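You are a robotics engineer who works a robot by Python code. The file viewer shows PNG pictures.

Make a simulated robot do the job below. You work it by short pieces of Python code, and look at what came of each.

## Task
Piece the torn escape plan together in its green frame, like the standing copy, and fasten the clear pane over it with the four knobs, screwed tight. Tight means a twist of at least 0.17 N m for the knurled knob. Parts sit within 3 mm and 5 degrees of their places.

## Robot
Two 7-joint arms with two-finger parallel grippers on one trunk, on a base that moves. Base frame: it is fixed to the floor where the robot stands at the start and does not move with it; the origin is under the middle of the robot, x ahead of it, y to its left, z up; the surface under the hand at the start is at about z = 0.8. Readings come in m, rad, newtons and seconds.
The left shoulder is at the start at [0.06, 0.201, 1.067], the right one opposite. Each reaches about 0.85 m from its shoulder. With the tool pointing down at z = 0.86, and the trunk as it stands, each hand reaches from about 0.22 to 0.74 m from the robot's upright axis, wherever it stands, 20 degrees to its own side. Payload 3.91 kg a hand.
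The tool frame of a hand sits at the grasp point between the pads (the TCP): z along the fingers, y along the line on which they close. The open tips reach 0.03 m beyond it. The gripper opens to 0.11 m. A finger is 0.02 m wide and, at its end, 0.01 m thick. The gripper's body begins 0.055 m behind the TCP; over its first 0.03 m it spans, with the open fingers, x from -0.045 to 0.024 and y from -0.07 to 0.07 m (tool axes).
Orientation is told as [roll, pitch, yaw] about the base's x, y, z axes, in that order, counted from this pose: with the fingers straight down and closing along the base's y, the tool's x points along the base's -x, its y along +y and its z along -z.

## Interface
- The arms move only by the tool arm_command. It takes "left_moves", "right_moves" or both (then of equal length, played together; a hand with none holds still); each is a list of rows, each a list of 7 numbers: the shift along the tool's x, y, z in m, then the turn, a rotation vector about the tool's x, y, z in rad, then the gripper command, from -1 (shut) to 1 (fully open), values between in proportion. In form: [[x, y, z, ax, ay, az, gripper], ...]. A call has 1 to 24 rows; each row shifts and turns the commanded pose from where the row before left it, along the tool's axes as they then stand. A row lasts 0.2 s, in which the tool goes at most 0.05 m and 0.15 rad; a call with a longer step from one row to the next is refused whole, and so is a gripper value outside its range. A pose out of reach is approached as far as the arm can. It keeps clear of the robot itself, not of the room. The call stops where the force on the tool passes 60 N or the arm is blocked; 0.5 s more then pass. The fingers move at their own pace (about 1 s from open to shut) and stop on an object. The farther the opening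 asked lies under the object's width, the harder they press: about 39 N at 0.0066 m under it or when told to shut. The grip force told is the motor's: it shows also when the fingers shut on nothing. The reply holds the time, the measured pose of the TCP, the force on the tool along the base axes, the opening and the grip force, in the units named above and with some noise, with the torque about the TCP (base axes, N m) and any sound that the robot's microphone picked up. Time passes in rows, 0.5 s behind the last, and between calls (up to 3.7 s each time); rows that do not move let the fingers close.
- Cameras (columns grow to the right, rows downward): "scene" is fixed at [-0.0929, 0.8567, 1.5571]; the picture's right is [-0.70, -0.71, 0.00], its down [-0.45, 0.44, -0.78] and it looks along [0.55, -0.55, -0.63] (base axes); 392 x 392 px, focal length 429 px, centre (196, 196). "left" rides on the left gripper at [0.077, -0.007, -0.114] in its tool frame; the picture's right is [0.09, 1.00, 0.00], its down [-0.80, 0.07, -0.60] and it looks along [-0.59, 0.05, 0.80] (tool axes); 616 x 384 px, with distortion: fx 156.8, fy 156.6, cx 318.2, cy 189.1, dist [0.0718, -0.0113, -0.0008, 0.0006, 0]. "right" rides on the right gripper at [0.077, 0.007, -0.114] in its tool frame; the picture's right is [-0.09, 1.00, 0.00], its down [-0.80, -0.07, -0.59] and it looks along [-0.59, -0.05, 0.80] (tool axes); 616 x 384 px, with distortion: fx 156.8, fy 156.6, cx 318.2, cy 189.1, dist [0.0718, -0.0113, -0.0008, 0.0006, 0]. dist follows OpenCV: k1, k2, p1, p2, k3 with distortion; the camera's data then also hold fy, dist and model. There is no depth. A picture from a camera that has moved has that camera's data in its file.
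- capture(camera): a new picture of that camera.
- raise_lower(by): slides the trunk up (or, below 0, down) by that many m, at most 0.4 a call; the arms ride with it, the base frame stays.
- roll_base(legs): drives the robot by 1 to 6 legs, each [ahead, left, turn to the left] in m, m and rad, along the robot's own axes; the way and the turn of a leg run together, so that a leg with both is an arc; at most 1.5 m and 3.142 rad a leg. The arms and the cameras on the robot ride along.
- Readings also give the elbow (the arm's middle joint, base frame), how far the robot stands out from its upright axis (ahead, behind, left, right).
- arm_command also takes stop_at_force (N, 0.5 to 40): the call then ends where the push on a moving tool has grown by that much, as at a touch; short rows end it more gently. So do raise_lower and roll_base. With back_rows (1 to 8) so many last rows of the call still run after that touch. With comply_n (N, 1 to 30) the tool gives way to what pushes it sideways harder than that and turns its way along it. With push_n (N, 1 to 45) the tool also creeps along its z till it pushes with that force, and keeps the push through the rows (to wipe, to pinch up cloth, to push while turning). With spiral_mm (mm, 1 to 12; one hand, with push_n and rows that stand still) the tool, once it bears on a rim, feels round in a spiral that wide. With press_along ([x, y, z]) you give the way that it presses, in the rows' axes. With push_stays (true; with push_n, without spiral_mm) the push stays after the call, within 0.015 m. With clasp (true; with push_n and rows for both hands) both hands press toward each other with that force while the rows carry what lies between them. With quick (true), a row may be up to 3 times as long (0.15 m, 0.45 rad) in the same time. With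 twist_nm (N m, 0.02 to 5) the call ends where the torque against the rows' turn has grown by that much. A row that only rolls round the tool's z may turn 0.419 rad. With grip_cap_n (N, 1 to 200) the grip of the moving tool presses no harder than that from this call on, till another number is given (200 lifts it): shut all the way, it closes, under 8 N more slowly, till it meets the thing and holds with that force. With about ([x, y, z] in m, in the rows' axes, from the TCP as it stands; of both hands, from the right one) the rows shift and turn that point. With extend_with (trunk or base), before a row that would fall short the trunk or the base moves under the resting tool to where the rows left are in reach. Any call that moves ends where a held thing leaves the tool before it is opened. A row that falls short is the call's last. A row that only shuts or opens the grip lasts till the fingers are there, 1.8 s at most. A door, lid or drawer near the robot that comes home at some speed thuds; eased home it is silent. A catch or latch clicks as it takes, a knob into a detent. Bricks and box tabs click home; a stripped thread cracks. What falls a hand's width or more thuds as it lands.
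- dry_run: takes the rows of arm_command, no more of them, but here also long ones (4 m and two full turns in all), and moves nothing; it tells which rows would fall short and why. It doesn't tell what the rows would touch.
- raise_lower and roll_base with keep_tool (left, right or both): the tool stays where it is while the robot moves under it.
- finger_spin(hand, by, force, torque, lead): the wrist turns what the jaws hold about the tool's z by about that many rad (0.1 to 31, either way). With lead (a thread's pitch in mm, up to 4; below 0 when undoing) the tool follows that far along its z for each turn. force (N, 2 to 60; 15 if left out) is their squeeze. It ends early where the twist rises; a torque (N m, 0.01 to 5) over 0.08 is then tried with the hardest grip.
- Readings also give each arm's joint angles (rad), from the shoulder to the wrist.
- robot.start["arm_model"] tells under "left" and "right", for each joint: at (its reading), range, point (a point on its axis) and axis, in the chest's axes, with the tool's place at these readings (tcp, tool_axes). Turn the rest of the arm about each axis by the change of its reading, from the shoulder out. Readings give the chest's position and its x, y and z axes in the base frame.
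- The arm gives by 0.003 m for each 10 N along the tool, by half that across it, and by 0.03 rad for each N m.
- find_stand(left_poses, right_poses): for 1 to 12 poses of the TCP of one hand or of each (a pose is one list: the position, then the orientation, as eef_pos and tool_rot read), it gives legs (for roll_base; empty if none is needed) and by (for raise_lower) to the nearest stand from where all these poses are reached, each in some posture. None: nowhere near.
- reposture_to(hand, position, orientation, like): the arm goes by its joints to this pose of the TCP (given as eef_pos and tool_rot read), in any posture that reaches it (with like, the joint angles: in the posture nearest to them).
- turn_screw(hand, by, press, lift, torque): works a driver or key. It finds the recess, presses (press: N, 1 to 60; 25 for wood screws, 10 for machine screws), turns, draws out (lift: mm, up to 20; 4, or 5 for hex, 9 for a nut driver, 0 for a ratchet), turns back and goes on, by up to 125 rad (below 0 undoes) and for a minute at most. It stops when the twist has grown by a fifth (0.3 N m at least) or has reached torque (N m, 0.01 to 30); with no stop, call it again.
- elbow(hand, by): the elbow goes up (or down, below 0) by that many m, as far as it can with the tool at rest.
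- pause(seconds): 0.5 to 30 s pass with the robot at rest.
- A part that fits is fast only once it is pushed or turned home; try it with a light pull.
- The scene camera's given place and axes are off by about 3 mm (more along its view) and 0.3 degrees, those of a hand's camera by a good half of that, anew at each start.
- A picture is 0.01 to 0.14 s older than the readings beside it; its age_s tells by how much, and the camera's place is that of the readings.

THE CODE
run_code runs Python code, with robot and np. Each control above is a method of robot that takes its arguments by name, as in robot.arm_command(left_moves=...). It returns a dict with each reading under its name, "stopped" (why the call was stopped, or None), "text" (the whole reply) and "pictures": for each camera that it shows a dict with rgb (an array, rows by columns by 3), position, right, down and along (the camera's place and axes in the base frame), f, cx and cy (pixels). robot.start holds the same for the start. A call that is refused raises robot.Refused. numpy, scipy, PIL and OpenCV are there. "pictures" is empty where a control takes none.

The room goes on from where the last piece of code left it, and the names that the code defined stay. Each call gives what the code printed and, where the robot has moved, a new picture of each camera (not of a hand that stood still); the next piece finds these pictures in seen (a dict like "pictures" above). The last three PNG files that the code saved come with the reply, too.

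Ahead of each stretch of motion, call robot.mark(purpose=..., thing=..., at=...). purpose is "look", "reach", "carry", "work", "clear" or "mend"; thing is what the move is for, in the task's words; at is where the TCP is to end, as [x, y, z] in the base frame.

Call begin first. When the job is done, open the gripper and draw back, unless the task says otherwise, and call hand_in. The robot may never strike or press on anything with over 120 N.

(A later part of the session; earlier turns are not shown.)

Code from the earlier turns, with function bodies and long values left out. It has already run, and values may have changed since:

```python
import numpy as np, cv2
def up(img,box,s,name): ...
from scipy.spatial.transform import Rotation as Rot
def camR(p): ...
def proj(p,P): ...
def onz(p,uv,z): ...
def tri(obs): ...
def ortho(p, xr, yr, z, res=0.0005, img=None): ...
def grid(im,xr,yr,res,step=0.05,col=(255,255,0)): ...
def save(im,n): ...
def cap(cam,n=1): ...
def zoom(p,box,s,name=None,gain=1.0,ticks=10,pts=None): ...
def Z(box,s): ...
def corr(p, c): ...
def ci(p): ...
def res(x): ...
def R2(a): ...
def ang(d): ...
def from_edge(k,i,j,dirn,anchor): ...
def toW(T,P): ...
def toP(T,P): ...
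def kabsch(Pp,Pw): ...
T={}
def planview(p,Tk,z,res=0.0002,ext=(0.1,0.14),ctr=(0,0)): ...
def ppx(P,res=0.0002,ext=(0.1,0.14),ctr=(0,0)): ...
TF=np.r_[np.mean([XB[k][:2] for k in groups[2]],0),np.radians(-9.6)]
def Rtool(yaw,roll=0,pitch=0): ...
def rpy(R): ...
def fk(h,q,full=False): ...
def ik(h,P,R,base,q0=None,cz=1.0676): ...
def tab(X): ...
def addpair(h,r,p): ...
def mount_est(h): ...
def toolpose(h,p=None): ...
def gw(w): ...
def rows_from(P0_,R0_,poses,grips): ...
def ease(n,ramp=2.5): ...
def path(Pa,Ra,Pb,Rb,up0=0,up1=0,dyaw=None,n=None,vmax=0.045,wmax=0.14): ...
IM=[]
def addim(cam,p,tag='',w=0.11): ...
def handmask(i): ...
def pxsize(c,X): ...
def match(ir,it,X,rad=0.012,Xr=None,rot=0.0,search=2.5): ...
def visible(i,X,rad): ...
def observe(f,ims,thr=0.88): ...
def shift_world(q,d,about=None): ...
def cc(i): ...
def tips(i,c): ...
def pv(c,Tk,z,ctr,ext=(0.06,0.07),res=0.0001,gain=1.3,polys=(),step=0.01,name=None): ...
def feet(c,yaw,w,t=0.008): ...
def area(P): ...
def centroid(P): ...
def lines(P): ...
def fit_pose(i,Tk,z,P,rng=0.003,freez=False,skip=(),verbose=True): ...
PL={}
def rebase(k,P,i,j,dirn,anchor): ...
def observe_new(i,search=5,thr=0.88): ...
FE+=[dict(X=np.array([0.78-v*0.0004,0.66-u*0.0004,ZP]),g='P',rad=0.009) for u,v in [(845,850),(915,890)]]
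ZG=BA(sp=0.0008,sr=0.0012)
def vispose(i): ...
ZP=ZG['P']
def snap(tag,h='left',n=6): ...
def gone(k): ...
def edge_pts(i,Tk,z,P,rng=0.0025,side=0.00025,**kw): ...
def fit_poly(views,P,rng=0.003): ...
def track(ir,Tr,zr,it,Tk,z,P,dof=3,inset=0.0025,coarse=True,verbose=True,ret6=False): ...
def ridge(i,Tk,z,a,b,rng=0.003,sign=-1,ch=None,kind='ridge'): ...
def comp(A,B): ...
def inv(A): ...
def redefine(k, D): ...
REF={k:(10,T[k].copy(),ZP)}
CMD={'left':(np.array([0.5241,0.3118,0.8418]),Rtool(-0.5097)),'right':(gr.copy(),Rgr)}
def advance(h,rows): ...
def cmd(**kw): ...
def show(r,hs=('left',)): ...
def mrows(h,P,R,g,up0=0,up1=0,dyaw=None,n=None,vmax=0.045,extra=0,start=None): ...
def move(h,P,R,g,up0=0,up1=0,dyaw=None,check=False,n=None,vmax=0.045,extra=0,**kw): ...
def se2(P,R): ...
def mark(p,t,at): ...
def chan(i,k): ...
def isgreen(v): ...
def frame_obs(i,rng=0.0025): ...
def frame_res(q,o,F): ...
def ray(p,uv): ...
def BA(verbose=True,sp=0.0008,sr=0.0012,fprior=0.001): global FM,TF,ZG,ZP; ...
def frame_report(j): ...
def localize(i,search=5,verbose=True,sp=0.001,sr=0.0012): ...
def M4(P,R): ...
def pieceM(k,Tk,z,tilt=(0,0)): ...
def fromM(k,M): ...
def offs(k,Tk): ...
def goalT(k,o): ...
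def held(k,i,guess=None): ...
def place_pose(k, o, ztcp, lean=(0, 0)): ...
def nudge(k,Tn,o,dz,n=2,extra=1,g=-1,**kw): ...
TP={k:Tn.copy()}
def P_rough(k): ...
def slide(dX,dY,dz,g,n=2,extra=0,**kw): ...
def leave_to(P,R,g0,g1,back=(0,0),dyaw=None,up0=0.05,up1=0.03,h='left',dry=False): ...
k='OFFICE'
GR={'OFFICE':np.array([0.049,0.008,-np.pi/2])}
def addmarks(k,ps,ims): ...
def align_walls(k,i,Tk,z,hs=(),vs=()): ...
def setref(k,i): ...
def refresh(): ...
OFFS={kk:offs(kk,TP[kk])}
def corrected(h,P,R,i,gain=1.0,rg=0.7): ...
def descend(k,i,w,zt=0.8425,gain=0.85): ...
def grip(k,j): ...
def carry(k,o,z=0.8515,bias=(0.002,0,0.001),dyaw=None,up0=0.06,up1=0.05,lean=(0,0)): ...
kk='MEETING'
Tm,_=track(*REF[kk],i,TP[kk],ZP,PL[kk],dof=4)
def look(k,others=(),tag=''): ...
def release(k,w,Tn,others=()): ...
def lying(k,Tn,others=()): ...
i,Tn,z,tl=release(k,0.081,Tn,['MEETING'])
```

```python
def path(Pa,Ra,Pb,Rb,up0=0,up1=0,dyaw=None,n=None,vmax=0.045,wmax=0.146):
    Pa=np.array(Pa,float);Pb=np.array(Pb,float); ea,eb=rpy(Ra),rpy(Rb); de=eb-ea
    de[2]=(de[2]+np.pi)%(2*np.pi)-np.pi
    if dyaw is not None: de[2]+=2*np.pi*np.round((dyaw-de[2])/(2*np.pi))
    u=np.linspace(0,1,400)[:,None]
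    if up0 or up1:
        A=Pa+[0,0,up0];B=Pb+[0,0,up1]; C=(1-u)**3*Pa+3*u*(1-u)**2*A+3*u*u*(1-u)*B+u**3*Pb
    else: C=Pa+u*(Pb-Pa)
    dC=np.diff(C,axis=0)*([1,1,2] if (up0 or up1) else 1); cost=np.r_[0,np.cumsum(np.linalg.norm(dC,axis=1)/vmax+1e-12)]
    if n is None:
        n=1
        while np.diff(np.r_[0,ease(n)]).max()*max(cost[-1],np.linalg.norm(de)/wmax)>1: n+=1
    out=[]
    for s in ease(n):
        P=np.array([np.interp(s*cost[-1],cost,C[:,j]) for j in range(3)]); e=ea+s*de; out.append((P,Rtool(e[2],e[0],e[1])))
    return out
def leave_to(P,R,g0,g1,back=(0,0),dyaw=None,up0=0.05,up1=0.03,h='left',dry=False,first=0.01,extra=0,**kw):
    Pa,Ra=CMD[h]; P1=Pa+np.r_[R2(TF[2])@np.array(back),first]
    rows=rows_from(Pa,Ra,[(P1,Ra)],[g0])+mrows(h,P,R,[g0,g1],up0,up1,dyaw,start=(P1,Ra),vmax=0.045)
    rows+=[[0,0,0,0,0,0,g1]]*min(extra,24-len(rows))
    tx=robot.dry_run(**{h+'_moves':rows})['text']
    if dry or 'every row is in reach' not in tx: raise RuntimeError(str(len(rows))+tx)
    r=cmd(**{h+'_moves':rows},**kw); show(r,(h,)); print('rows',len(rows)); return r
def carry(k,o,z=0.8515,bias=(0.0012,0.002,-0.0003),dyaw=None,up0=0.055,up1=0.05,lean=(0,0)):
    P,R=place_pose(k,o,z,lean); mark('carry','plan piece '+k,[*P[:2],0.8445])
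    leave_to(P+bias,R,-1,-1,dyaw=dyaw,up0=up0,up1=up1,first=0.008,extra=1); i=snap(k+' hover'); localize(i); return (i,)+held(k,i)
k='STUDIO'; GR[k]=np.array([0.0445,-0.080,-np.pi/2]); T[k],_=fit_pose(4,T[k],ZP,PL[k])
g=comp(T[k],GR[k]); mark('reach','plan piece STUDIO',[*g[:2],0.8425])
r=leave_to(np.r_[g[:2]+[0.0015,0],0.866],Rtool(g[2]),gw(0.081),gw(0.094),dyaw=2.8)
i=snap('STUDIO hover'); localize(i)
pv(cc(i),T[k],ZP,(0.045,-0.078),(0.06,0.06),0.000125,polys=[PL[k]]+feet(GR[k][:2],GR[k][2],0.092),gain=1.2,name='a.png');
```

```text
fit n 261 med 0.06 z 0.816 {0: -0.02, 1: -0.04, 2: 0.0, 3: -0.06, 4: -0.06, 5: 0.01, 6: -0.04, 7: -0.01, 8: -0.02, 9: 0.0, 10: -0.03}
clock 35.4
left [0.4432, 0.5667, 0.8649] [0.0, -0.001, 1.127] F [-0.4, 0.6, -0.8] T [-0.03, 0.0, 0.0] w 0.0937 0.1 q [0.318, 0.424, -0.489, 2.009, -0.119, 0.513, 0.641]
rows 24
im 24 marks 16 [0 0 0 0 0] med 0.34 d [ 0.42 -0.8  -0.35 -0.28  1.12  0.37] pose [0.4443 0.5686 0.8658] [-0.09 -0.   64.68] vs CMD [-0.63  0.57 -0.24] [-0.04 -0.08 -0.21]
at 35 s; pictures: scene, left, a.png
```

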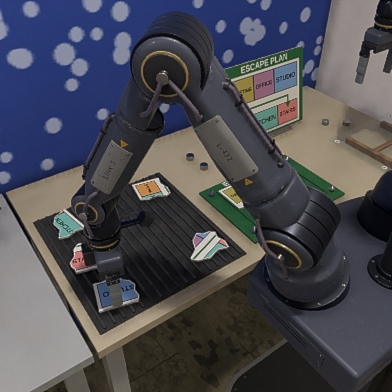

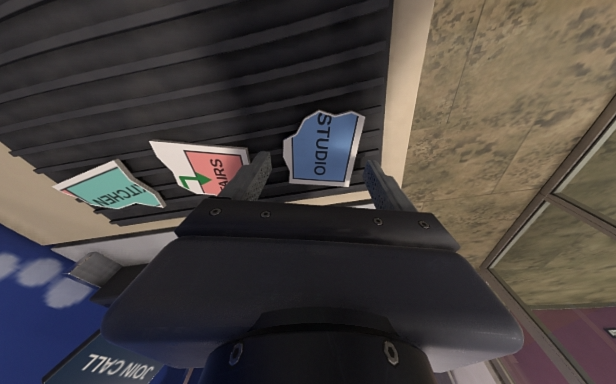

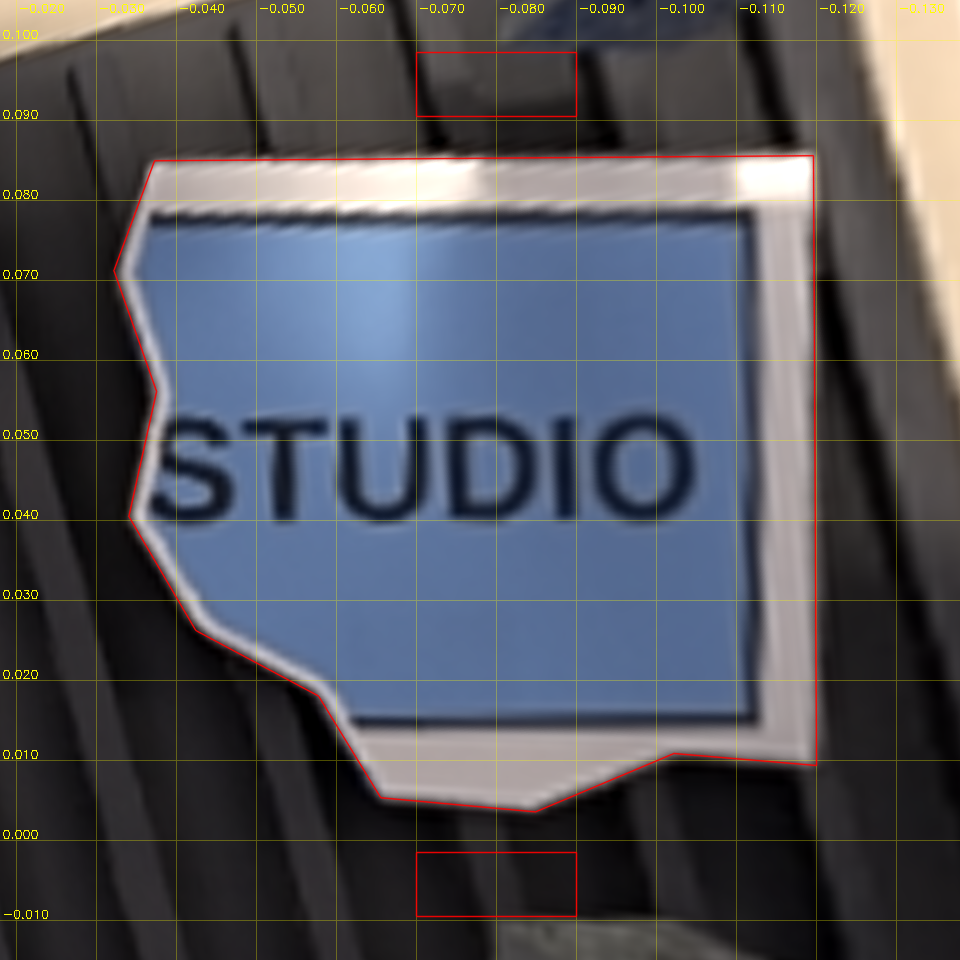

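```python
P_,cnt=fit_poly([(j,T[k],ZP) for j in (1,4,17,18,24)],PL[k],0.002); PL[k]=P_; print(cnt)
redefine(k,align_walls(k,24,T[k],ZP,hs=[(0.0775,-0.04,-0.108),(0.0147,-0.066,-0.108)],vs=[(-0.1124,0.074,0.018)])); print((PL[k]*1000).round(1).tolist())
GR[k]=np.array([0.0441,-0.080,-np.pi/2])
j,e,dz=descend(k,24,0.091,zt=0.8428)
if abs(e[1])<0.0013 and abs(dz)<0.0008: i=grip(k,j)
```

```text
[332, 65, 75, 70, 11, 48, 12, 36, 10, 30, 361]
h [[77.46, -40.0], [77.88, -108.0]]
h [[14.61, -66.0], [15.14, -108.0]]
v [[74.0, -111.66], [18.0, -112.09]]
d [0.17 0.54 0.44] res [-0.1   0.01  0.15 -0.06 -0.    0.  ]
[[85.1, -120.3], [8.8, -120.1], [10.6, -103.0], [3.5, -84.8], [5.3, -65.9], [18.8, -57.4], [26.6, -42.8], [40.6, -34.6], [56.8, -38.0], [70.9, -33.1], [85.1, -38.0]]
clock 36.8
left [0.4433, 0.5674, 0.8407] [0.003, 0.003, 1.135] F [-0.3, 0.1, -0.1] T [-0.04, 0.01, 0.03] w 0.0897 0.0 q [0.36, 0.492, -0.466, 2.009, -0.091, 0.445, 0.627]
rows 6 err mm [ 0.51 -0.48 -1.21] deg [-0.01  0.01 -0.3 ]
im 25 marks 15 [0 0 0 0 0] med 0.31 d [ 0.26 -0.62  0.25 -0.57  1.13 -0.4 ] pose [0.4439 0.5677 0.8414] [ 0.05 -0.02 65.18] vs CMD [-0.01  0.69 -1.57] [ 0.01 -0.02 -0.29]
grip error along pad, across, deg [ 0.41 -0.39 -0.15] z -1.37
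at 37 s; pictures: scene, left
```

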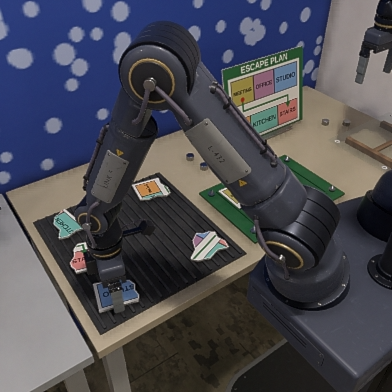

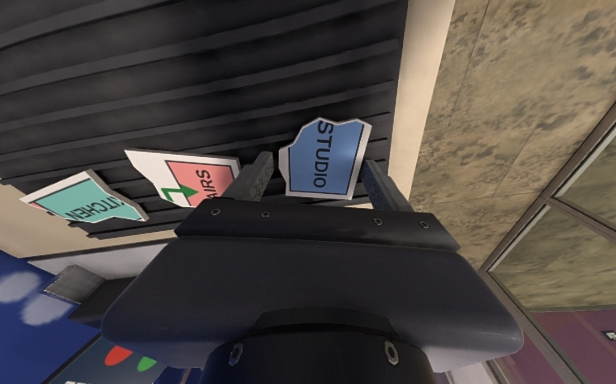

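```python
def grip(k,j,dz=0,dy=0):
    setref(k,j); gone(k); rows=[[0,0,0,0,0,0,-1]]
    if dz or dy: rows=[[0,float(dy),float(-dz),0,0,0,gw(IM[j]['w'])]]+rows
    r=cmd(left_moves=rows,grip_cap_n=7.5); show(r)
    i=snap(k+' grip'); localize(i); held(k,i,(T[k],ZP)); zoom(IM[i],(220,100,420,220),5,'c.png',ticks=10,gain=1.4); return i
i=grip(k,j,dz=0.0011)
```

```text
clock 38.3
left [0.444, 0.5664, 0.8425] [0.005, 0.001, 1.138] F [-0.4, 1.3, 2.1] T [0.0, -0.01, -0.02] w 0.0803 9.6 q [0.351, 0.49, -0.471, 2.007, -0.094, 0.454, 0.632]
im 26 marks 12 [0 0 0 0 0] med 0.22 d [ 0.83  0.15 -0.29 -0.49  1.19 -0.18] pose [0.4441 0.5675 0.8431] [ 0.16  0.14 65.2 ] vs CMD [ 0.2   0.47 -1.05] [-0.09  0.15 -0.26]
track 26 ncc 0.987 cen [0.4408 0.5686] deg 155.22 z 0.8159 tilt [-0.22  0.13]
  offset from its place mm,mm,deg [-108.95  591.39  164.94] TCP above top 27.15 TCP in plan [ 44.75 -80.44]
at 38 s; pictures: scene, left, c.png
```

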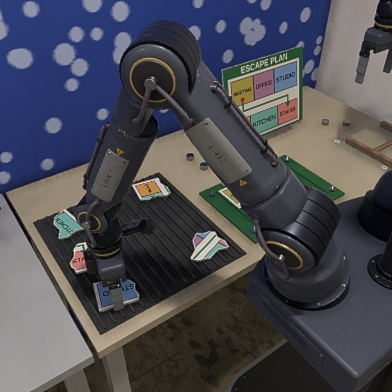

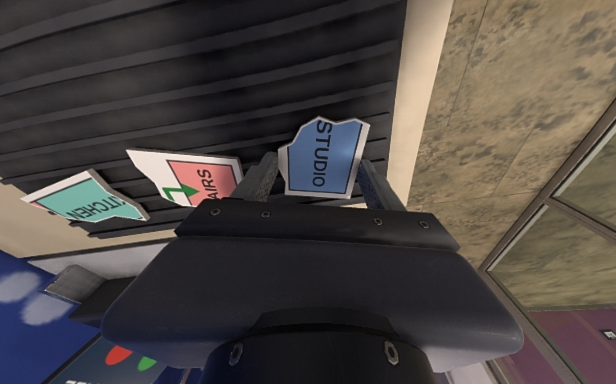

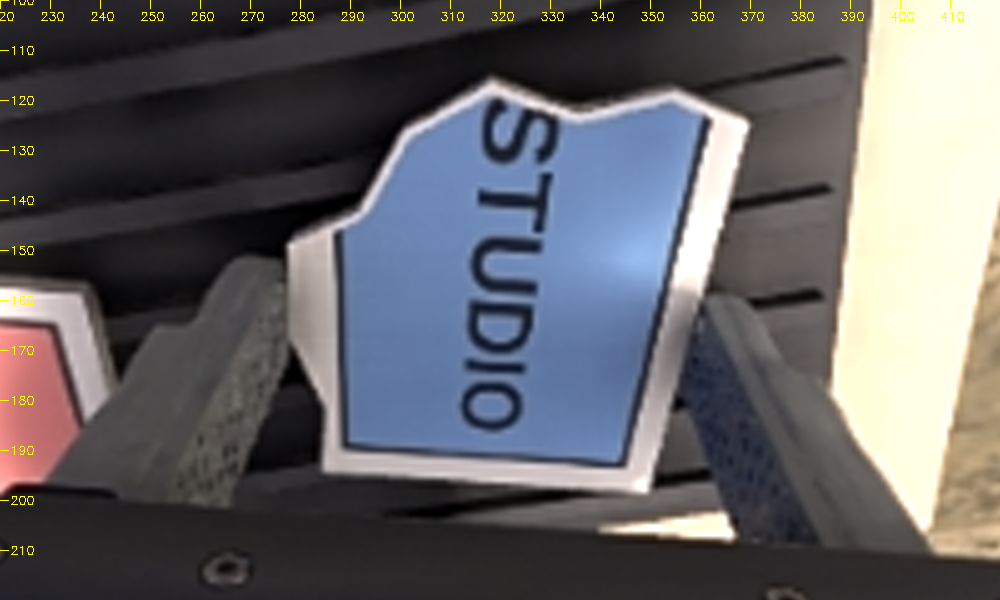

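```python
i,Tn,z,tl=carry(k,(-0.3,0.7,0),dyaw=-2.87)
for kk in ['OFFICE']: Tm,_=track(*REF[kk],i,TP[kk],ZP,PL[kk],dof=4); print(offs(kk,Tm))
zoom(IM[i],(100,0,500,220),3.8,'c.png',ticks=20,gain=1.4);
```

```text
clock 44.2
left [0.4428, -0.0292, 0.8496] [0.003, 0.001, -1.743] F [-0.3, -0.2, -0.3] T [-0.01, -0.01, -0.01] w 0.0803 9.6 q [-0.562, 1.187, 0.293, 1.422, -0.696, 0.923, -0.344]
rows 24
im 27 marks 0 [39  0 55  0  0] med 0.1 d [-0.56 -0.28 -0.27  0.09 -0.69 -0.44] pose [ 0.4431 -0.029   0.8512] [  0.17  -0.03 -99.91] vs CMD [-2.89  0.77  0.02] [-0.05 -0.16 -0.18]
track 27 ncc 0.973 cen [ 0.4466 -0.0292] deg -9.91 z 0.8241 tilt [-0.25 -0.02]
  offset from its place mm,mm,deg [-2.36  3.18 -0.19] TCP above top 27.11 TCP in plan [ 44.76 -80.41]
track 27 ncc 0.967 cen [0.4708 0.0582] deg -9.84 z 0.8167 tilt [0. 0.]
[ 1.07  1.32 -0.12]
at 44 s; pictures: scene, left, c.png
```

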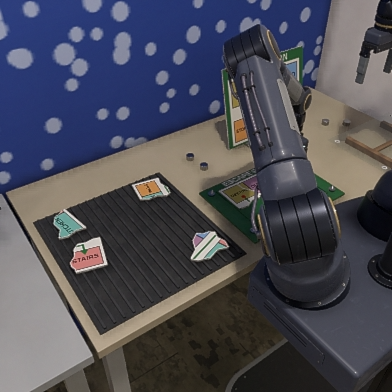

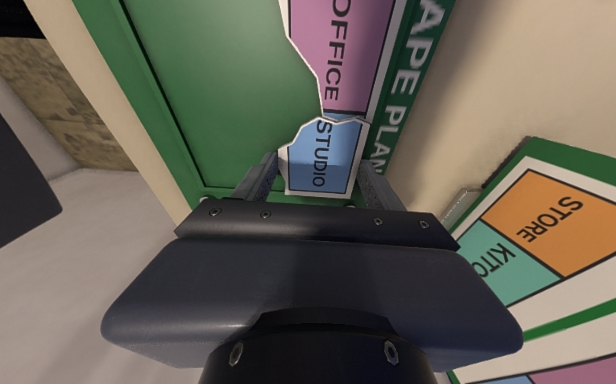

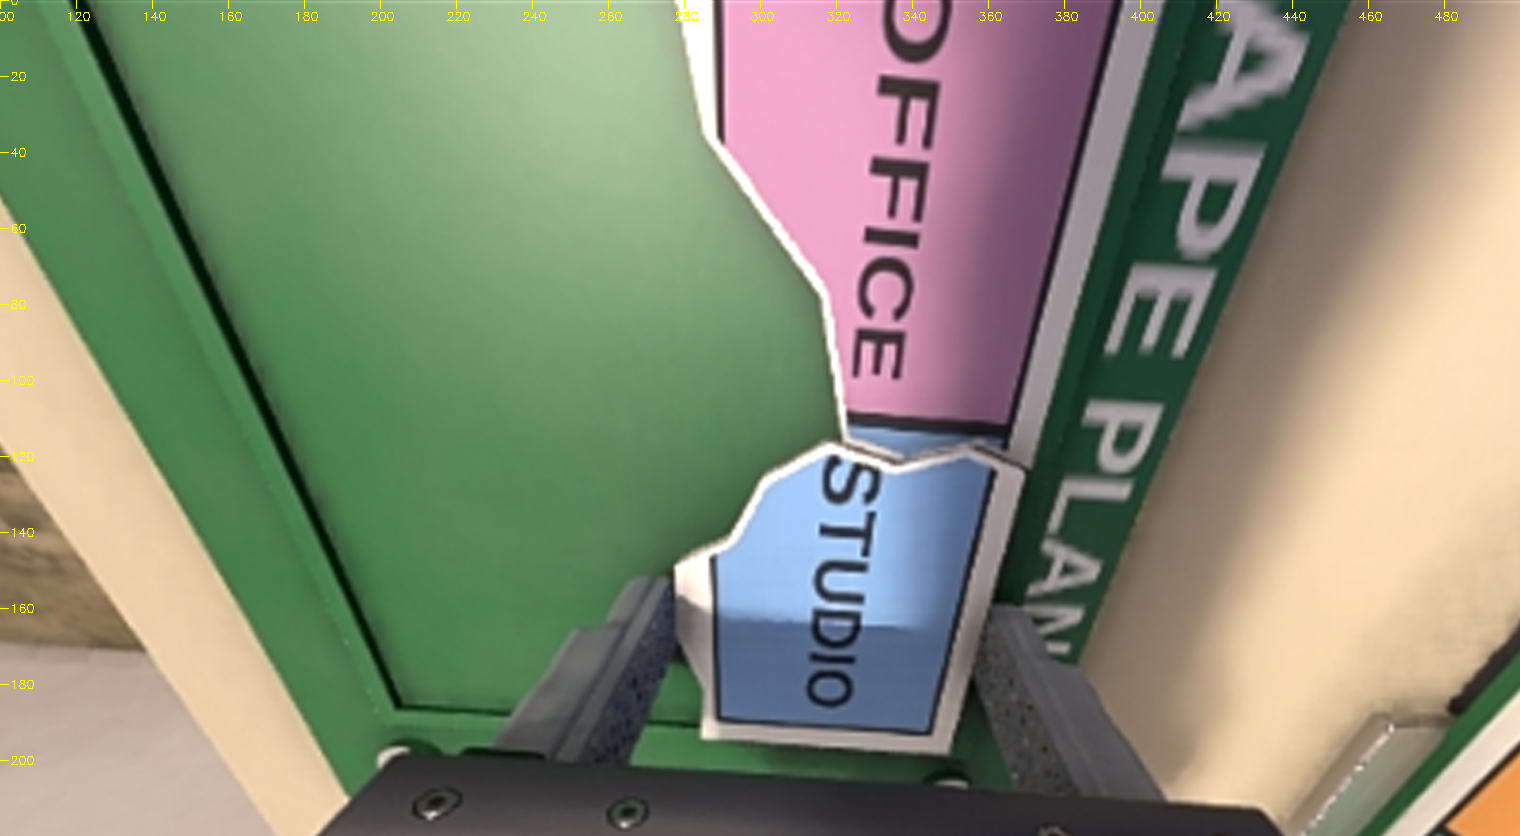

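```python
for y in (0.01,-0.006,-0.026,-0.043,-0.059):
    f=dict(X=np.r_[toW(TF,(0.1035,y)),ZG['F']],g='F',rad=0.0105); observe(f,[1,2,4,5,7,8,9,10,11,27],thr=0.85); FE.append(f); print({a:round(float(b[1]),2) for a,b in f['obs'].items()})
BA(False); refresh(); print(IM[27]['d']*1000)
Tm,_=track(*REF[kk],i,TP[kk],ZP,PL[kk],dof=4); print(offs(kk,Tm))
Tn,z,tl=held(k,i)
def nudge(k,Tn,o,dz,n=2,extra=1,g=-1,lead=2,**kw):
    # the sideways part is done in the first rows, the way down mostly in the last
    Tg=goalT(k,o); P,R=CMD['left']; D=comp(Tg,inv(Tn)); D[2]=(D[2]+np.pi)%(2*np.pi)-np.pi; dP=toW(D,P[:2])-P[:2]; ps=[]
    for a in range(1,n+1):
        s=min(1,a/min(lead,n)); ps.append((P+np.r_[dP*s,dz*ease(n)[a-1]],Rot.from_euler('z',D[2]*s).as_matrix()@R))
    ps+=[ps[-1]]*extra; r=cmd(left_moves=rows_from(P,R,ps,[g]*len(ps)),**kw); show(r); return r
r=nudge(k,Tn,(-0.1,0.8,0),0.8452-vispose(i)[0][2],n=5,lead=1); i,Tn,z,tl=look(k,['OFFICE'])
```

```text
{27: 1.0, 2: 0.95, 5: 0.89, 7: 0.9, 9: 0.91, 10: 0.9, 11: 0.92}
{27: 1.0, 4: 0.86, 7: 0.95, 9: 0.95, 10: 0.95, 11: 0.96}
{27: 1.0, 2: 0.93, 5: 0.92, 7: 0.96}
{27: 1.0, 2: 0.95, 5: 0.95, 8: 0.88}
{27: 1.0, 2: 0.95, 5: 0.96, 8: 0.87}
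rms 0.416
scene [-2.63  1.66  1.17 -0.03  1.33  3.57 -0.01 -0.07  0.37] sd [1.54 1.43 0.81 1.18 1.43 1.5  0.48 0.48 0.95]
left [-0.82 -3.73  0.79  0.14  1.59  0.99  0.07  0.12 -0.86] sd [0.68 0.65 0.75 0.24 0.77 1.04 0.07 0.12 0.83]
right [-1.99  0.45  2.8   0.63  1.14 -0.52  0.26  0.16 -0.2 ] sd [1.08 0.91 0.99 0.67 0.94 1.12 0.12 0.17 0.92]
{'F': 0.8116, 'P': 0.8162} {'x': 0.4145, 'y': 0.0542, 'th': -0.1699, 'zt': 0.804, 'zf': 0.8101, 'zr': 0.8161, 'zs': 0.8168, 'ax': 0.1176, 'ay': 0.1646, 'ix': 0.0855, 'iy': 0.1205, 'rw': 0.0052, 'sx': 0.0879, 'sy': 0.1427, 'rs': 0.009}
[-0.69684057  0.67516766  0.23001604 -0.29463456 -0.71888988 -1.08975101]
track 27 ncc 0.967 cen [0.4703 0.0578] deg -9.83 z 0.8161 tilt [0. 0.]
[ 0.52  0.9  -0.1 ]
track 27 ncc 0.972 cen [ 0.4462 -0.0295] deg -9.9 z 0.8236 tilt [-0.3  -0.06]
  offset from its place mm,mm,deg [-2.86  2.85 -0.17] TCP above top 26.98 TCP in plan [ 44.67 -80.12]
clock 45.5
left [0.446, -0.0319, 0.8439] [0.003, 0.001, -1.743] F [-0.1, 1.1, 1.2] T [0.03, 0.04, 0.04] w 0.0803 9.9 q [-0.56, 1.206, 0.29, 1.401, -0.698, 0.923, -0.351]
im 28 marks 5 [40  0 55  0  0] med 0.12 d [ 0.24  0.42  0.8  -0.38  1.27 -1.06] pose [ 0.4457 -0.0318  0.8449] [  0.09  -0.03 -99.86] vs CMD [-2.7   0.44 -0.93] [-0.04 -0.08 -0.29]
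track 28 ncc 0.973 cen [ 0.4492 -0.0323] deg -9.87 z 0.8179 tilt [-0.32 -0.04]
  offset from its place mm,mm,deg [ 0.56  0.64 -0.14] TCP above top 26.97 TCP in plan [ 44.68 -80.13]
  OFFICE [ 0.52  0.93 -0.15]
at 46 s; pictures: scene, left
```

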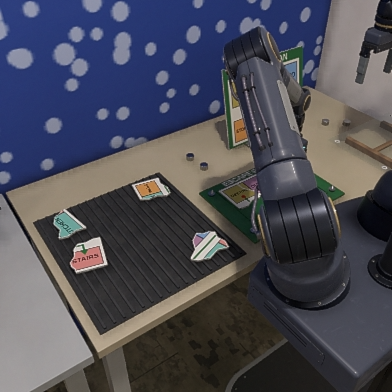

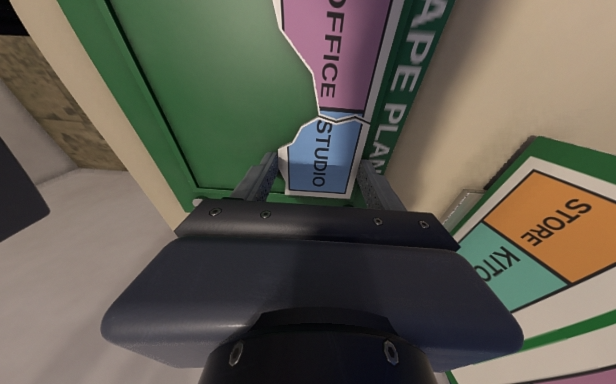

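```python
def release(k,w,Tn,others=(),shift=None):
    rows=[[0,0,0,0,0,0,gw(w)]]
    if shift is not None:
        P,R=CMD['left']; dth=np.radians(shift[3]) if len(shift)>3 else 0
        rows=rows_from(P,R,[(P+np.r_[R2(TF[2])@np.array(shift[:2]),shift[2]]/1000,Rot.from_euler('z',dth).as_matrix()@R)],[-1])+[[0,0,0,0,0,0,-1]]+rows
    r=cmd(left_moves=rows); show(r); return lying(k,Tn,others)
i,Tn,z,tl=release(k,0.087,Tn,['OFFICE'],shift=(0,-0.9,0))
pv(cc(i),TF,ZP,(0.047,-0.045),(0.055,0.085),0.000125,gain=1.0,name='a.png',polys=[toP(TF,toW(TP[a],PL[a])) for a in TP]);
PL['STORE']=np.array([(-85,120),(-6,120),(-9.6,92.7),(1.5,67.7),(-0.7,41.5),(-15,35.3),(-33,45.6),(-62.5,40.3),(-85,49.3)])/1000
T['STORE'],_=fit_pose(3,T['STORE'],ZP,PL['STORE'],rng=0.005); print(centroid(PL['STORE']))
a=pv(cc(3),T['STORE'],ZP,(-0.042,0.08),(0.06,0.06),0.0002,polys=[PL['STORE']],gain=1);b=pv(cc(1),T['STORE'],ZP,(-0.042,0.08),(0.06,0.06),0.0002,polys=[PL['STORE']],gain=1); save(np.hstack([a,b]),'b.png')
```

```text
clock 46.4
left [0.4461, -0.0324, 0.8436] [0.001, 0.003, -1.743] F [-0.3, 0.1, 1.5] T [0.0, 0.02, -0.01] w 0.0872 0.2 q [-0.562, 1.208, 0.29, 1.4, -0.696, 0.925, -0.351]
  > left_mean force: [0.1, -0.01, 0.32]
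  > right_mean force: [-0.01, 0.16, -0.04]
im 29 marks 5 [39  0 54  0  0] med 0.15 d [-1.65  0.62  0.72 -0.29 -0.1   0.09] pose [ 0.4458 -0.0323  0.8444] [ -0.     0.11 -99.86] vs CMD [-2.4   0.85 -1.37] [ 0.1  -0.01 -0.29]
track 29 ncc 0.972 cen [ 0.4491 -0.0326] deg -9.78 z 0.8159 tilt [-0.25  0.08]
STUDIO [ 0.56  0.36 -0.05] height over flat -0.36
  OFFICE [ 0.56  0.91 -0.16]
fit n 212 med 0.09 z 0.8162 {0: 0.05, 1: 0.01, 2: 0.02, 3: 0.05, 4: 0.14, 5: 0.07, 6: -0.08, 7: 0.64}
[-0.04362801  0.08007986]
at 46 s; pictures: scene, left, a.png, b.png
```

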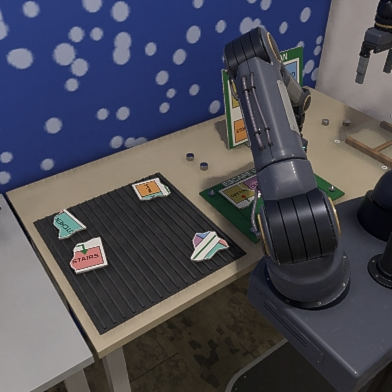

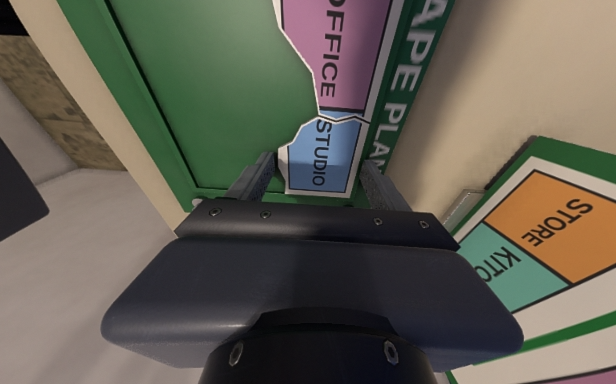

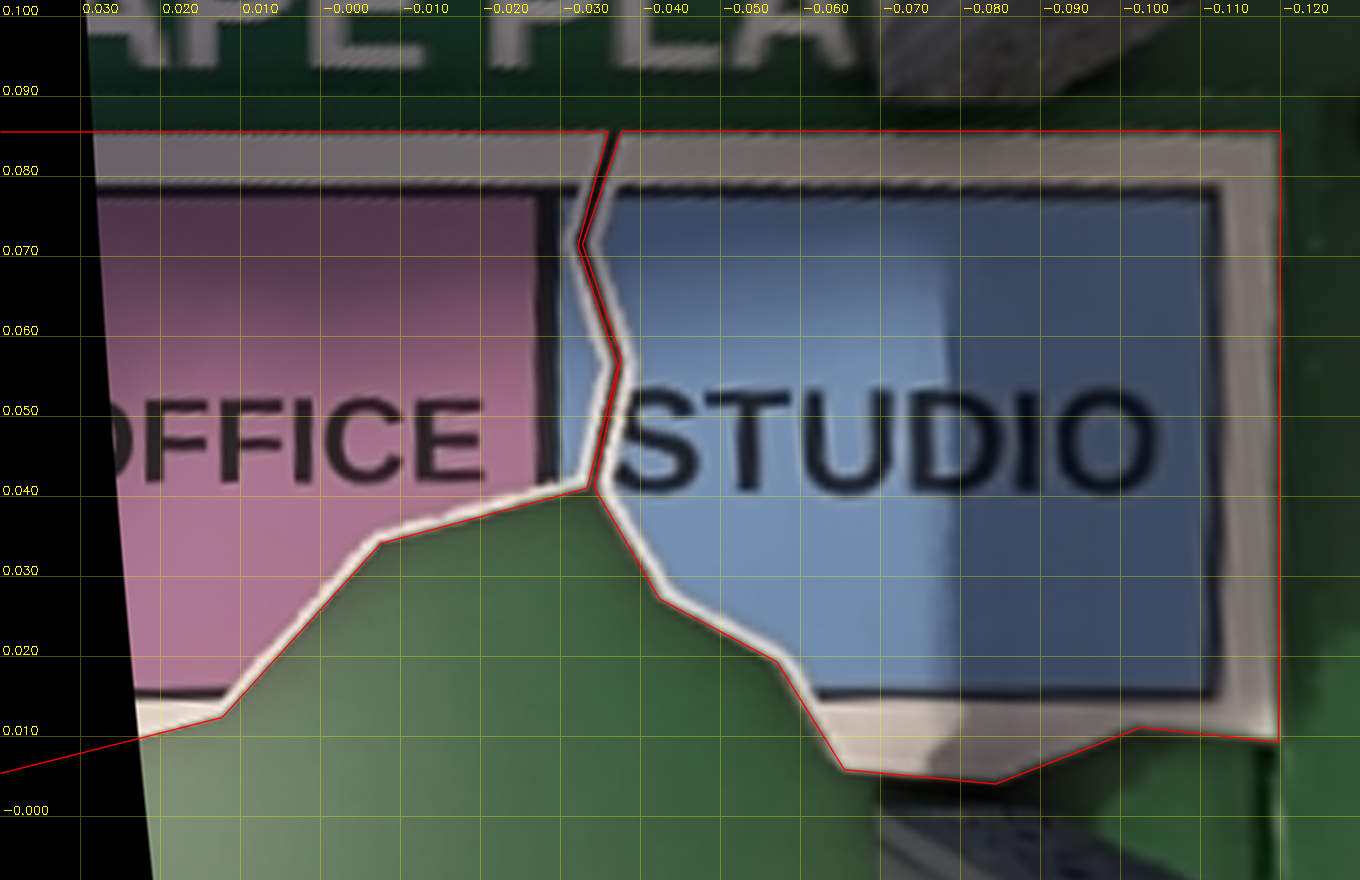

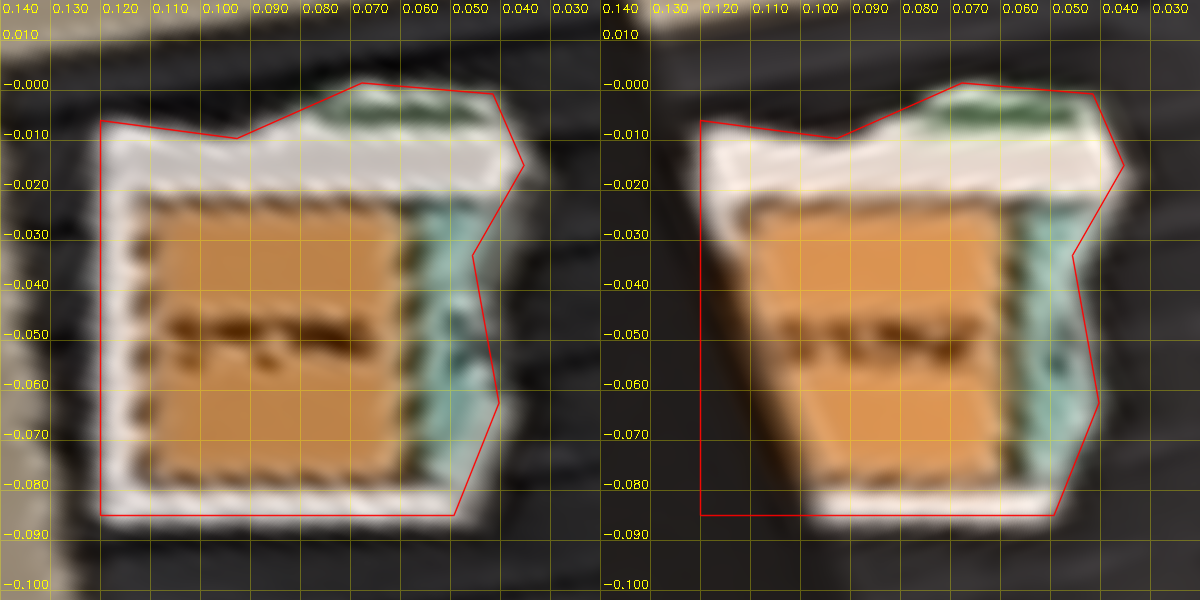

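```python
k='STORE'; GR[k]=np.array([-0.0385,0.0812,0])
g=comp(T[k],GR[k]); mark('reach','plan piece STORE',[*g[:2],0.8428])
r=leave_to(np.r_[g[:2]+[0.0015,0],0.866],Rtool(g[2]),gw(0.087),gw(0.090))
i=snap('STORE hover'); localize(i); T[k],_=fit_pose(i,T[k],ZP,PL[k])
pv(cc(i),T[k],ZP,(-0.042,0.08),(0.06,0.06),0.000125,polys=[PL[k]]+feet(GR[k][:2],GR[k][2],0.088),gain=1.2,name='a.png');
```

```text
clock 50.1
left [0.6578, 0.2764, 0.8638] [-0.007, 0.002, -1.919] F [0.5, -0.3, 0.3] T [-0.03, 0.04, -0.01] w 0.0899 0.1 q [0.157, 0.967, 0.314, 1.33, -0.733, 1.025, -1.288]
rows 13
im 30 marks 4 [12 17  0  0  2] med 0.22 d [ 0.89 -0.76 -0.23 -0.43  0.55 -0.34] pose [0.6563 0.2766 0.8638] [  -0.35    0.01 -109.95] vs CMD [-2.45 -1.58 -2.19] [ 0.13  0.33 -0.31]
fit n 155 med 0.12 z 0.8162 {0: -0.06, 1: 0.05, 2: 0.01, 3: 0.06, 4: -0.95, 6: -1.01}
at 50 s; pictures: scene, left, a.png
```

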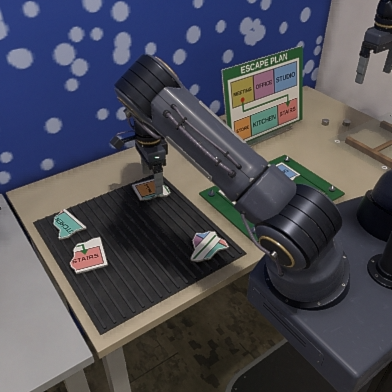

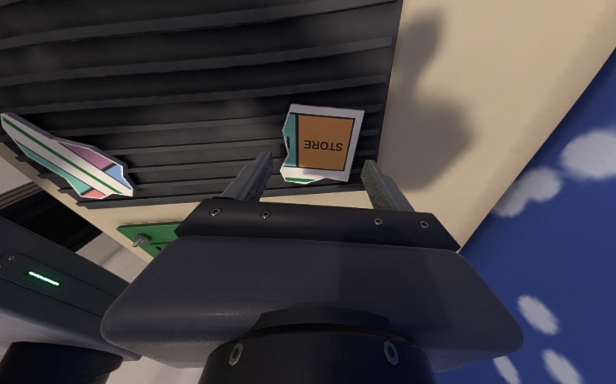

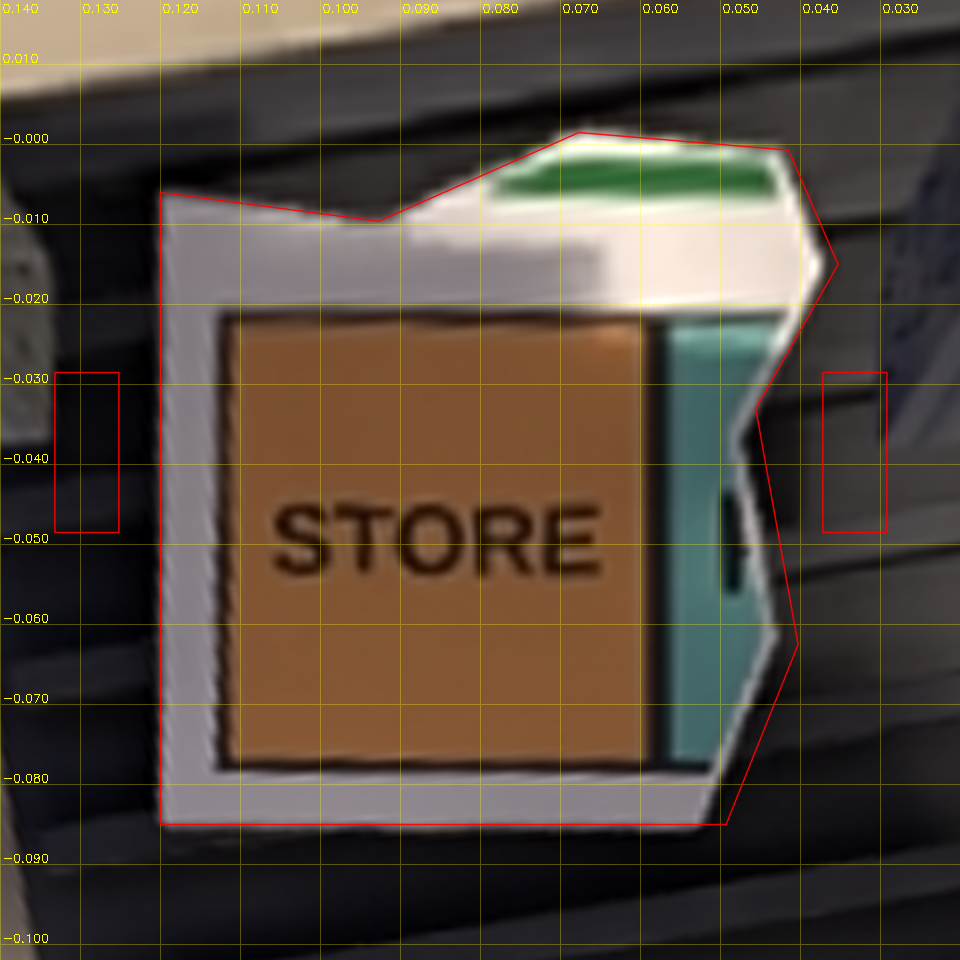

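```python
addmarks(k,[(-0.05,0.1),(-0.05,0.07),(-0.0217,0.058),(-0.0217,0.111),(-0.077,0.111),(-0.077,0.058),(-0.005,0.074)],[0,1,3,5,8,30])
BA(False); refresh(); print(IM[30]['d']*1000)
PL[k]=np.array([(-85,120),(-6,120),(-9.6,92.7),(1.5,67.7),(-0.7,42.3),(-15,36.7),(-36.5,47.3),(-61.5,42.6),(-85,52.3)])/1000
T[k],_=fit_pose(i,T[k],ZP,PL[k])
P_,cnt=fit_poly([(j,T[k],ZP) for j in (30,)],PL[k],0.002); PL[k]=P_; print(cnt)
print(ridge(30,T[k],ZP,(-0.0217,0.108),(-0.0217,0.062))*1000)
redefine(k,align_walls(k,30,T[k],ZP,hs=[(-0.0775,0.108,0.062)],vs=[(0.1124,-0.074,-0.025)])); PL[k][[0,8],0]=-0.085; print((PL[k]*1000).round(1).tolist(),centroid(PL[k]))
GR[k]=np.array([-0.041,0.0823,0])
j,e,dz=descend(k,30,0.085,zt=0.8426,gain=0.6)
if abs(e[1])<0.002 and abs(dz)<0.002: i=grip(k,j,dz=-0.7*dz if abs(dz)>0.0006 else 0,dy=-e[1] if abs(e[1])>0.001 else 0)
```

```text
rms 0.412
scene [-2.65  1.53  1.07  0.15  1.27  3.46 -0.01 -0.06  0.37] sd [1.54 1.42 0.78 1.16 1.43 1.48 0.48 0.48 0.95]
left [-0.75 -3.6   0.7   0.09  1.57  0.96  0.07  0.11 -0.97] sd [0.67 0.61 0.71 0.23 0.77 1.04 0.07 0.12 0.84]
right [-1.94  0.57  2.73  0.62  1.12 -0.47  0.29  0.14 -0.19] sd [1.08 0.89 0.96 0.65 0.93 1.12 0.12 0.16 0.92]
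{'F': 0.8116, 'P': 0.8162} {'x': 0.4146, 'y': 0.0542, 'th': -0.1697, 'zt': 0.8042, 'zf': 0.8101, 'zr': 0.8162, 'zs': 0.8168, 'ax': 0.1176, 'ay': 0.1646, 'ix': 0.0855, 'iy': 0.1205, 'rw': 0.0053, 'sx': 0.0879, 'sy': 0.1427, 'rs': 0.009}
[ 0.90416748 -1.52609693 -0.62140846  0.13616249  0.44141568  0.29482788]
fit n 214 med 0.12 z 0.8162 {0: 0.05, 1: 0.06, 2: 0.04, 3: 0.17, 4: -0.24, 5: 0.19, 6: 0.05, 7: 0.13}
[75, 23, 23, 21, 11, 19, 21, 20, 0]
[[-21.61143915 108.        ]
 [-21.94985924  62.        ]]
h [[-77.91, 108.0], [-78.0, 62.0]]
v [[-74.0, 112.17], [-25.0, 112.07]]
d [-0.46 -0.29 -0.11] res [ 0. -0. -0.  0.]
[[-85.0, 120.3], [-5.4, 120.4], [-9.3, 93.3], [2.1, 68.3], [0.1, 42.9], [-14.9, 37.3], [-36.1, 47.3], [-61.4, 43.0], [-85.0, 52.2]] [-0.04316076  0.08127052]
clock 51.9
left [0.6576, 0.2812, 0.8419] [-0.002, -0.002, -1.92] F [0.5, -0.4, -1.0] T [-0.02, 0.0, 0.01] w 0.0842 0.1 q [0.173, 0.998, 0.3, 1.332, -0.747, 0.979, -1.288]
rows 6 err mm [-2.92 -0.94 -0.53] deg [ 0.07  0.45 -0.47]
im 31 marks 9 [12 17  0  0  0] med 0.29 d [ 0.27 -1.62  0.11  0.34 -0.58  0.83] pose [0.6576 0.2808 0.8438] [  -0.14   -0.06 -109.99] vs CMD [-2.39 -1.49  0.25] [ 0.08  0.35 -0.46]
grip error along pad, across, deg [ 0.89 -1.05 -0.23] z 1.19
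clock 53.2
left [0.6595, 0.2812, 0.8413] [0.003, 0.002, -1.913] F [-0.2, -0.6, 1.5] T [-0.01, 0.01, 0.02] w 0.0746 6.3 q [0.171, 1.0, 0.295, 1.33, -0.75, 0.972, -1.279]
im 32 marks 4 [12 19  0  0  0] med 0.28 d [ 0.42 -1.13  0.36 -0.05 -0.21 -0.3 ] pose [0.6602 0.2807 0.8433] [   0.16    0.2  -109.58] vs CMD [-0.8  -1.22  0.63] [ 0.23 -0.01 -0.05]
track 32 ncc 0.977 cen [0.6597 0.2834] deg -109.55 z 0.8167 tilt [-0.01  0.41]
  offset from its place mm,mm,deg [246.01 186.08 -99.82] TCP above top 26.68 TCP in plan [-40.73  82.66]
at 53 s; pictures: scene, left, c.png
```

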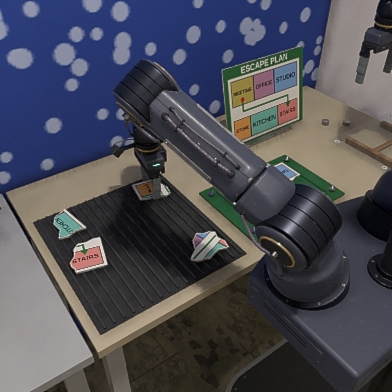

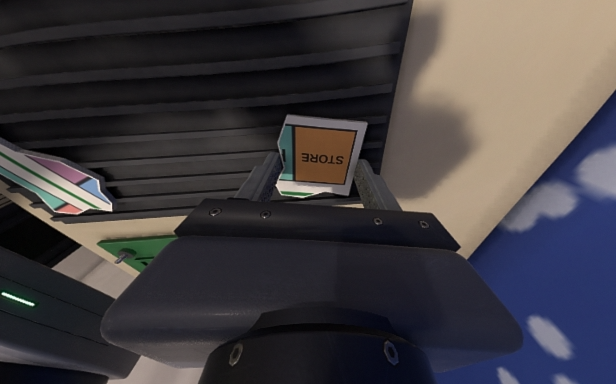

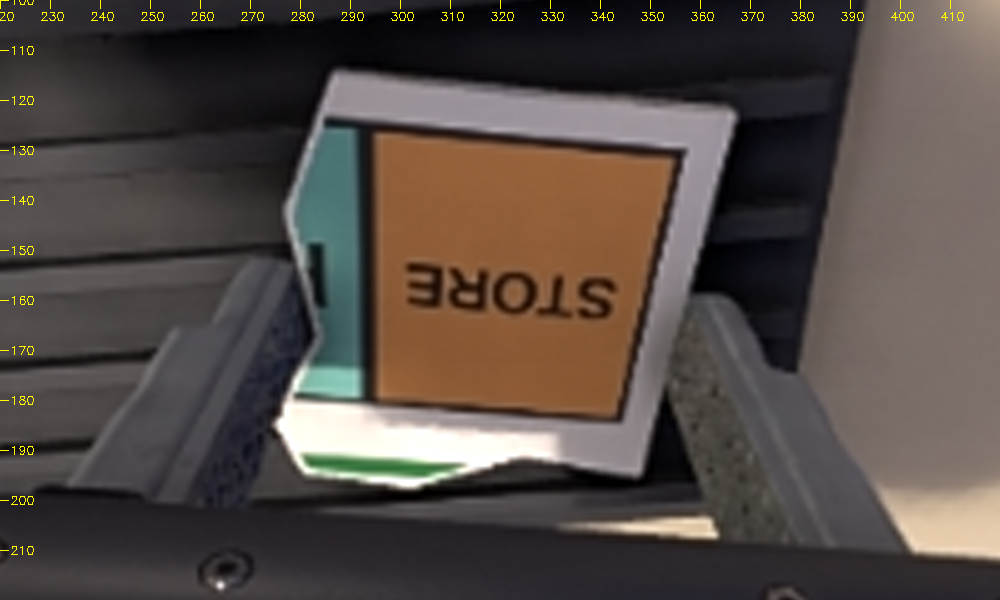

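```python
i,Tn,z,tl=carry(k,(0.4,-0.7,0),bias=(0.002,0.001,0),up0=0.06,up1=0.06)
zoom(IM[i],(100,0,500,220),3.8,'c.png',ticks=20,gain=1.4); frame_report(i)
```

```text
clock 57.3
left [0.3883, 0.1417, 0.85] [0.005, 0.001, -0.181] F [-1.4, 1.2, -0.5] T [0.0, -0.01, 0.0] w 0.0746 5.9 q [-0.681, 0.836, -0.122, 2.084, -0.459, 0.469, 1.009]
rows 17
im 33 marks 13 [141   0  30  61  39] med 0.34 d [ 0.47 -0.52  0.22 -0.23  0.92  1.79] pose [0.3883 0.142  0.8513] [  0.23   0.08 -10.21] vs CMD [-2.28 -0.81 -0.2 ] [ 0.24  0.04 -0.45]
track 33 ncc 0.947 cen [0.3858 0.1411] deg -10.24 z 0.8246 tilt [0.21 0.39]
  offset from its place mm,mm,deg [ 0.09 -0.47 -0.52] TCP above top 26.75 TCP in plan [-40.84  82.66]
33 {(0, -1, 0): (73, -0.0), (0, 0, -1): (45, 0.25), (0, 0, 1): (22, -0.1), (0, 1, 0): (1, 1.02), (2, 0, -1): (30, -0.16), (3, -1, 0): (61, 0.1), (4, -1, -1): (15, -0.01), (4, -1, 1): (20, 0.01), (4, 1, -1): (4, -0.02)}
at 57 s; pictures: scene, left, c.png
```

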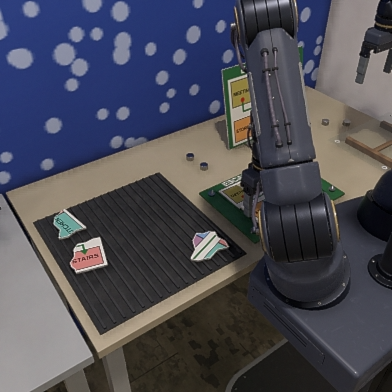

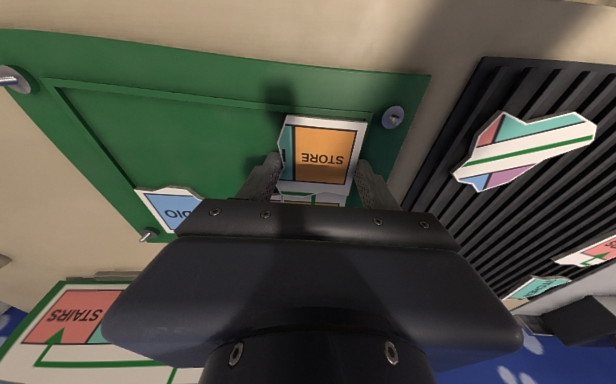

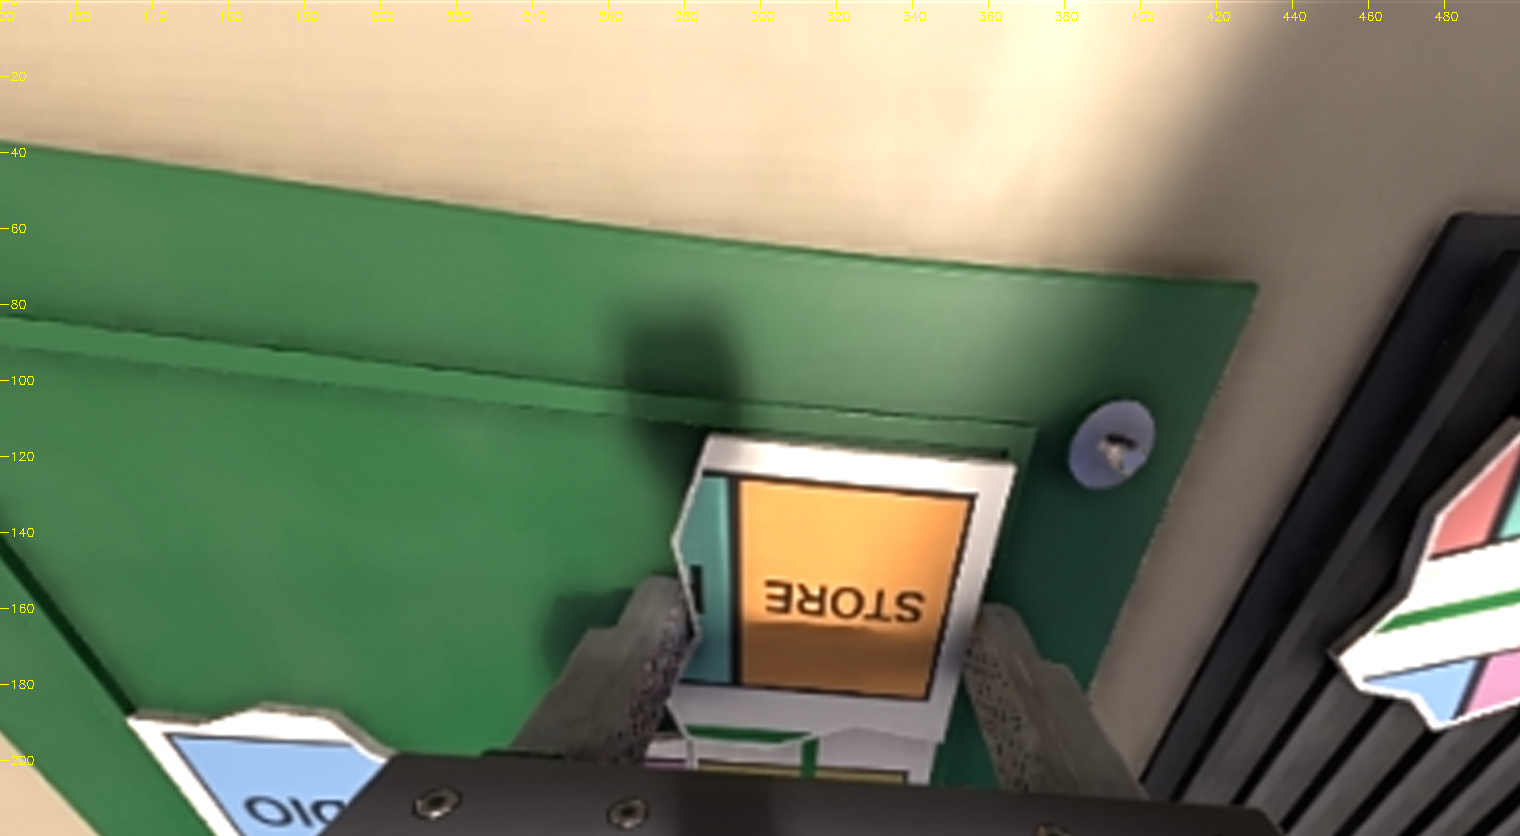

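```python
r=nudge(k,Tn,(0.3,-0.6,-0.15),0.8450-vispose(i)[0][2],n=4,lead=1); i,Tn,z,tl=look(k)
```

```text
clock 58.4
left [0.3889, 0.1425, 0.8447] [0.007, 0.004, -0.17] F [-0.8, -1.9, 3.5] T [0.11, 0.05, 0.01] w 0.0747 6.5 q [-0.677, 0.853, -0.129, 2.08, -0.459, 0.457, 1.012]
im 34 marks 11 [135   0  30   0  38] med 0.32 d [-1.27 -0.18  0.12 -0.01 -0.48  0.45] pose [0.3897 0.1433 0.8458] [ 0.4   0.19 -9.72] vs CMD [-1.05  0.54  0.64] [ 0.42  0.13 -0.34]
track 34 ncc 0.945 cen [0.3871 0.1423] deg -9.7 z 0.8194 tilt [0.11 0.92]
  offset from its place mm,mm,deg [1.18 0.94 0.02] TCP above top 26.46 TCP in plan [-40.74  82.67]
at 58 s; pictures: scene, left
```

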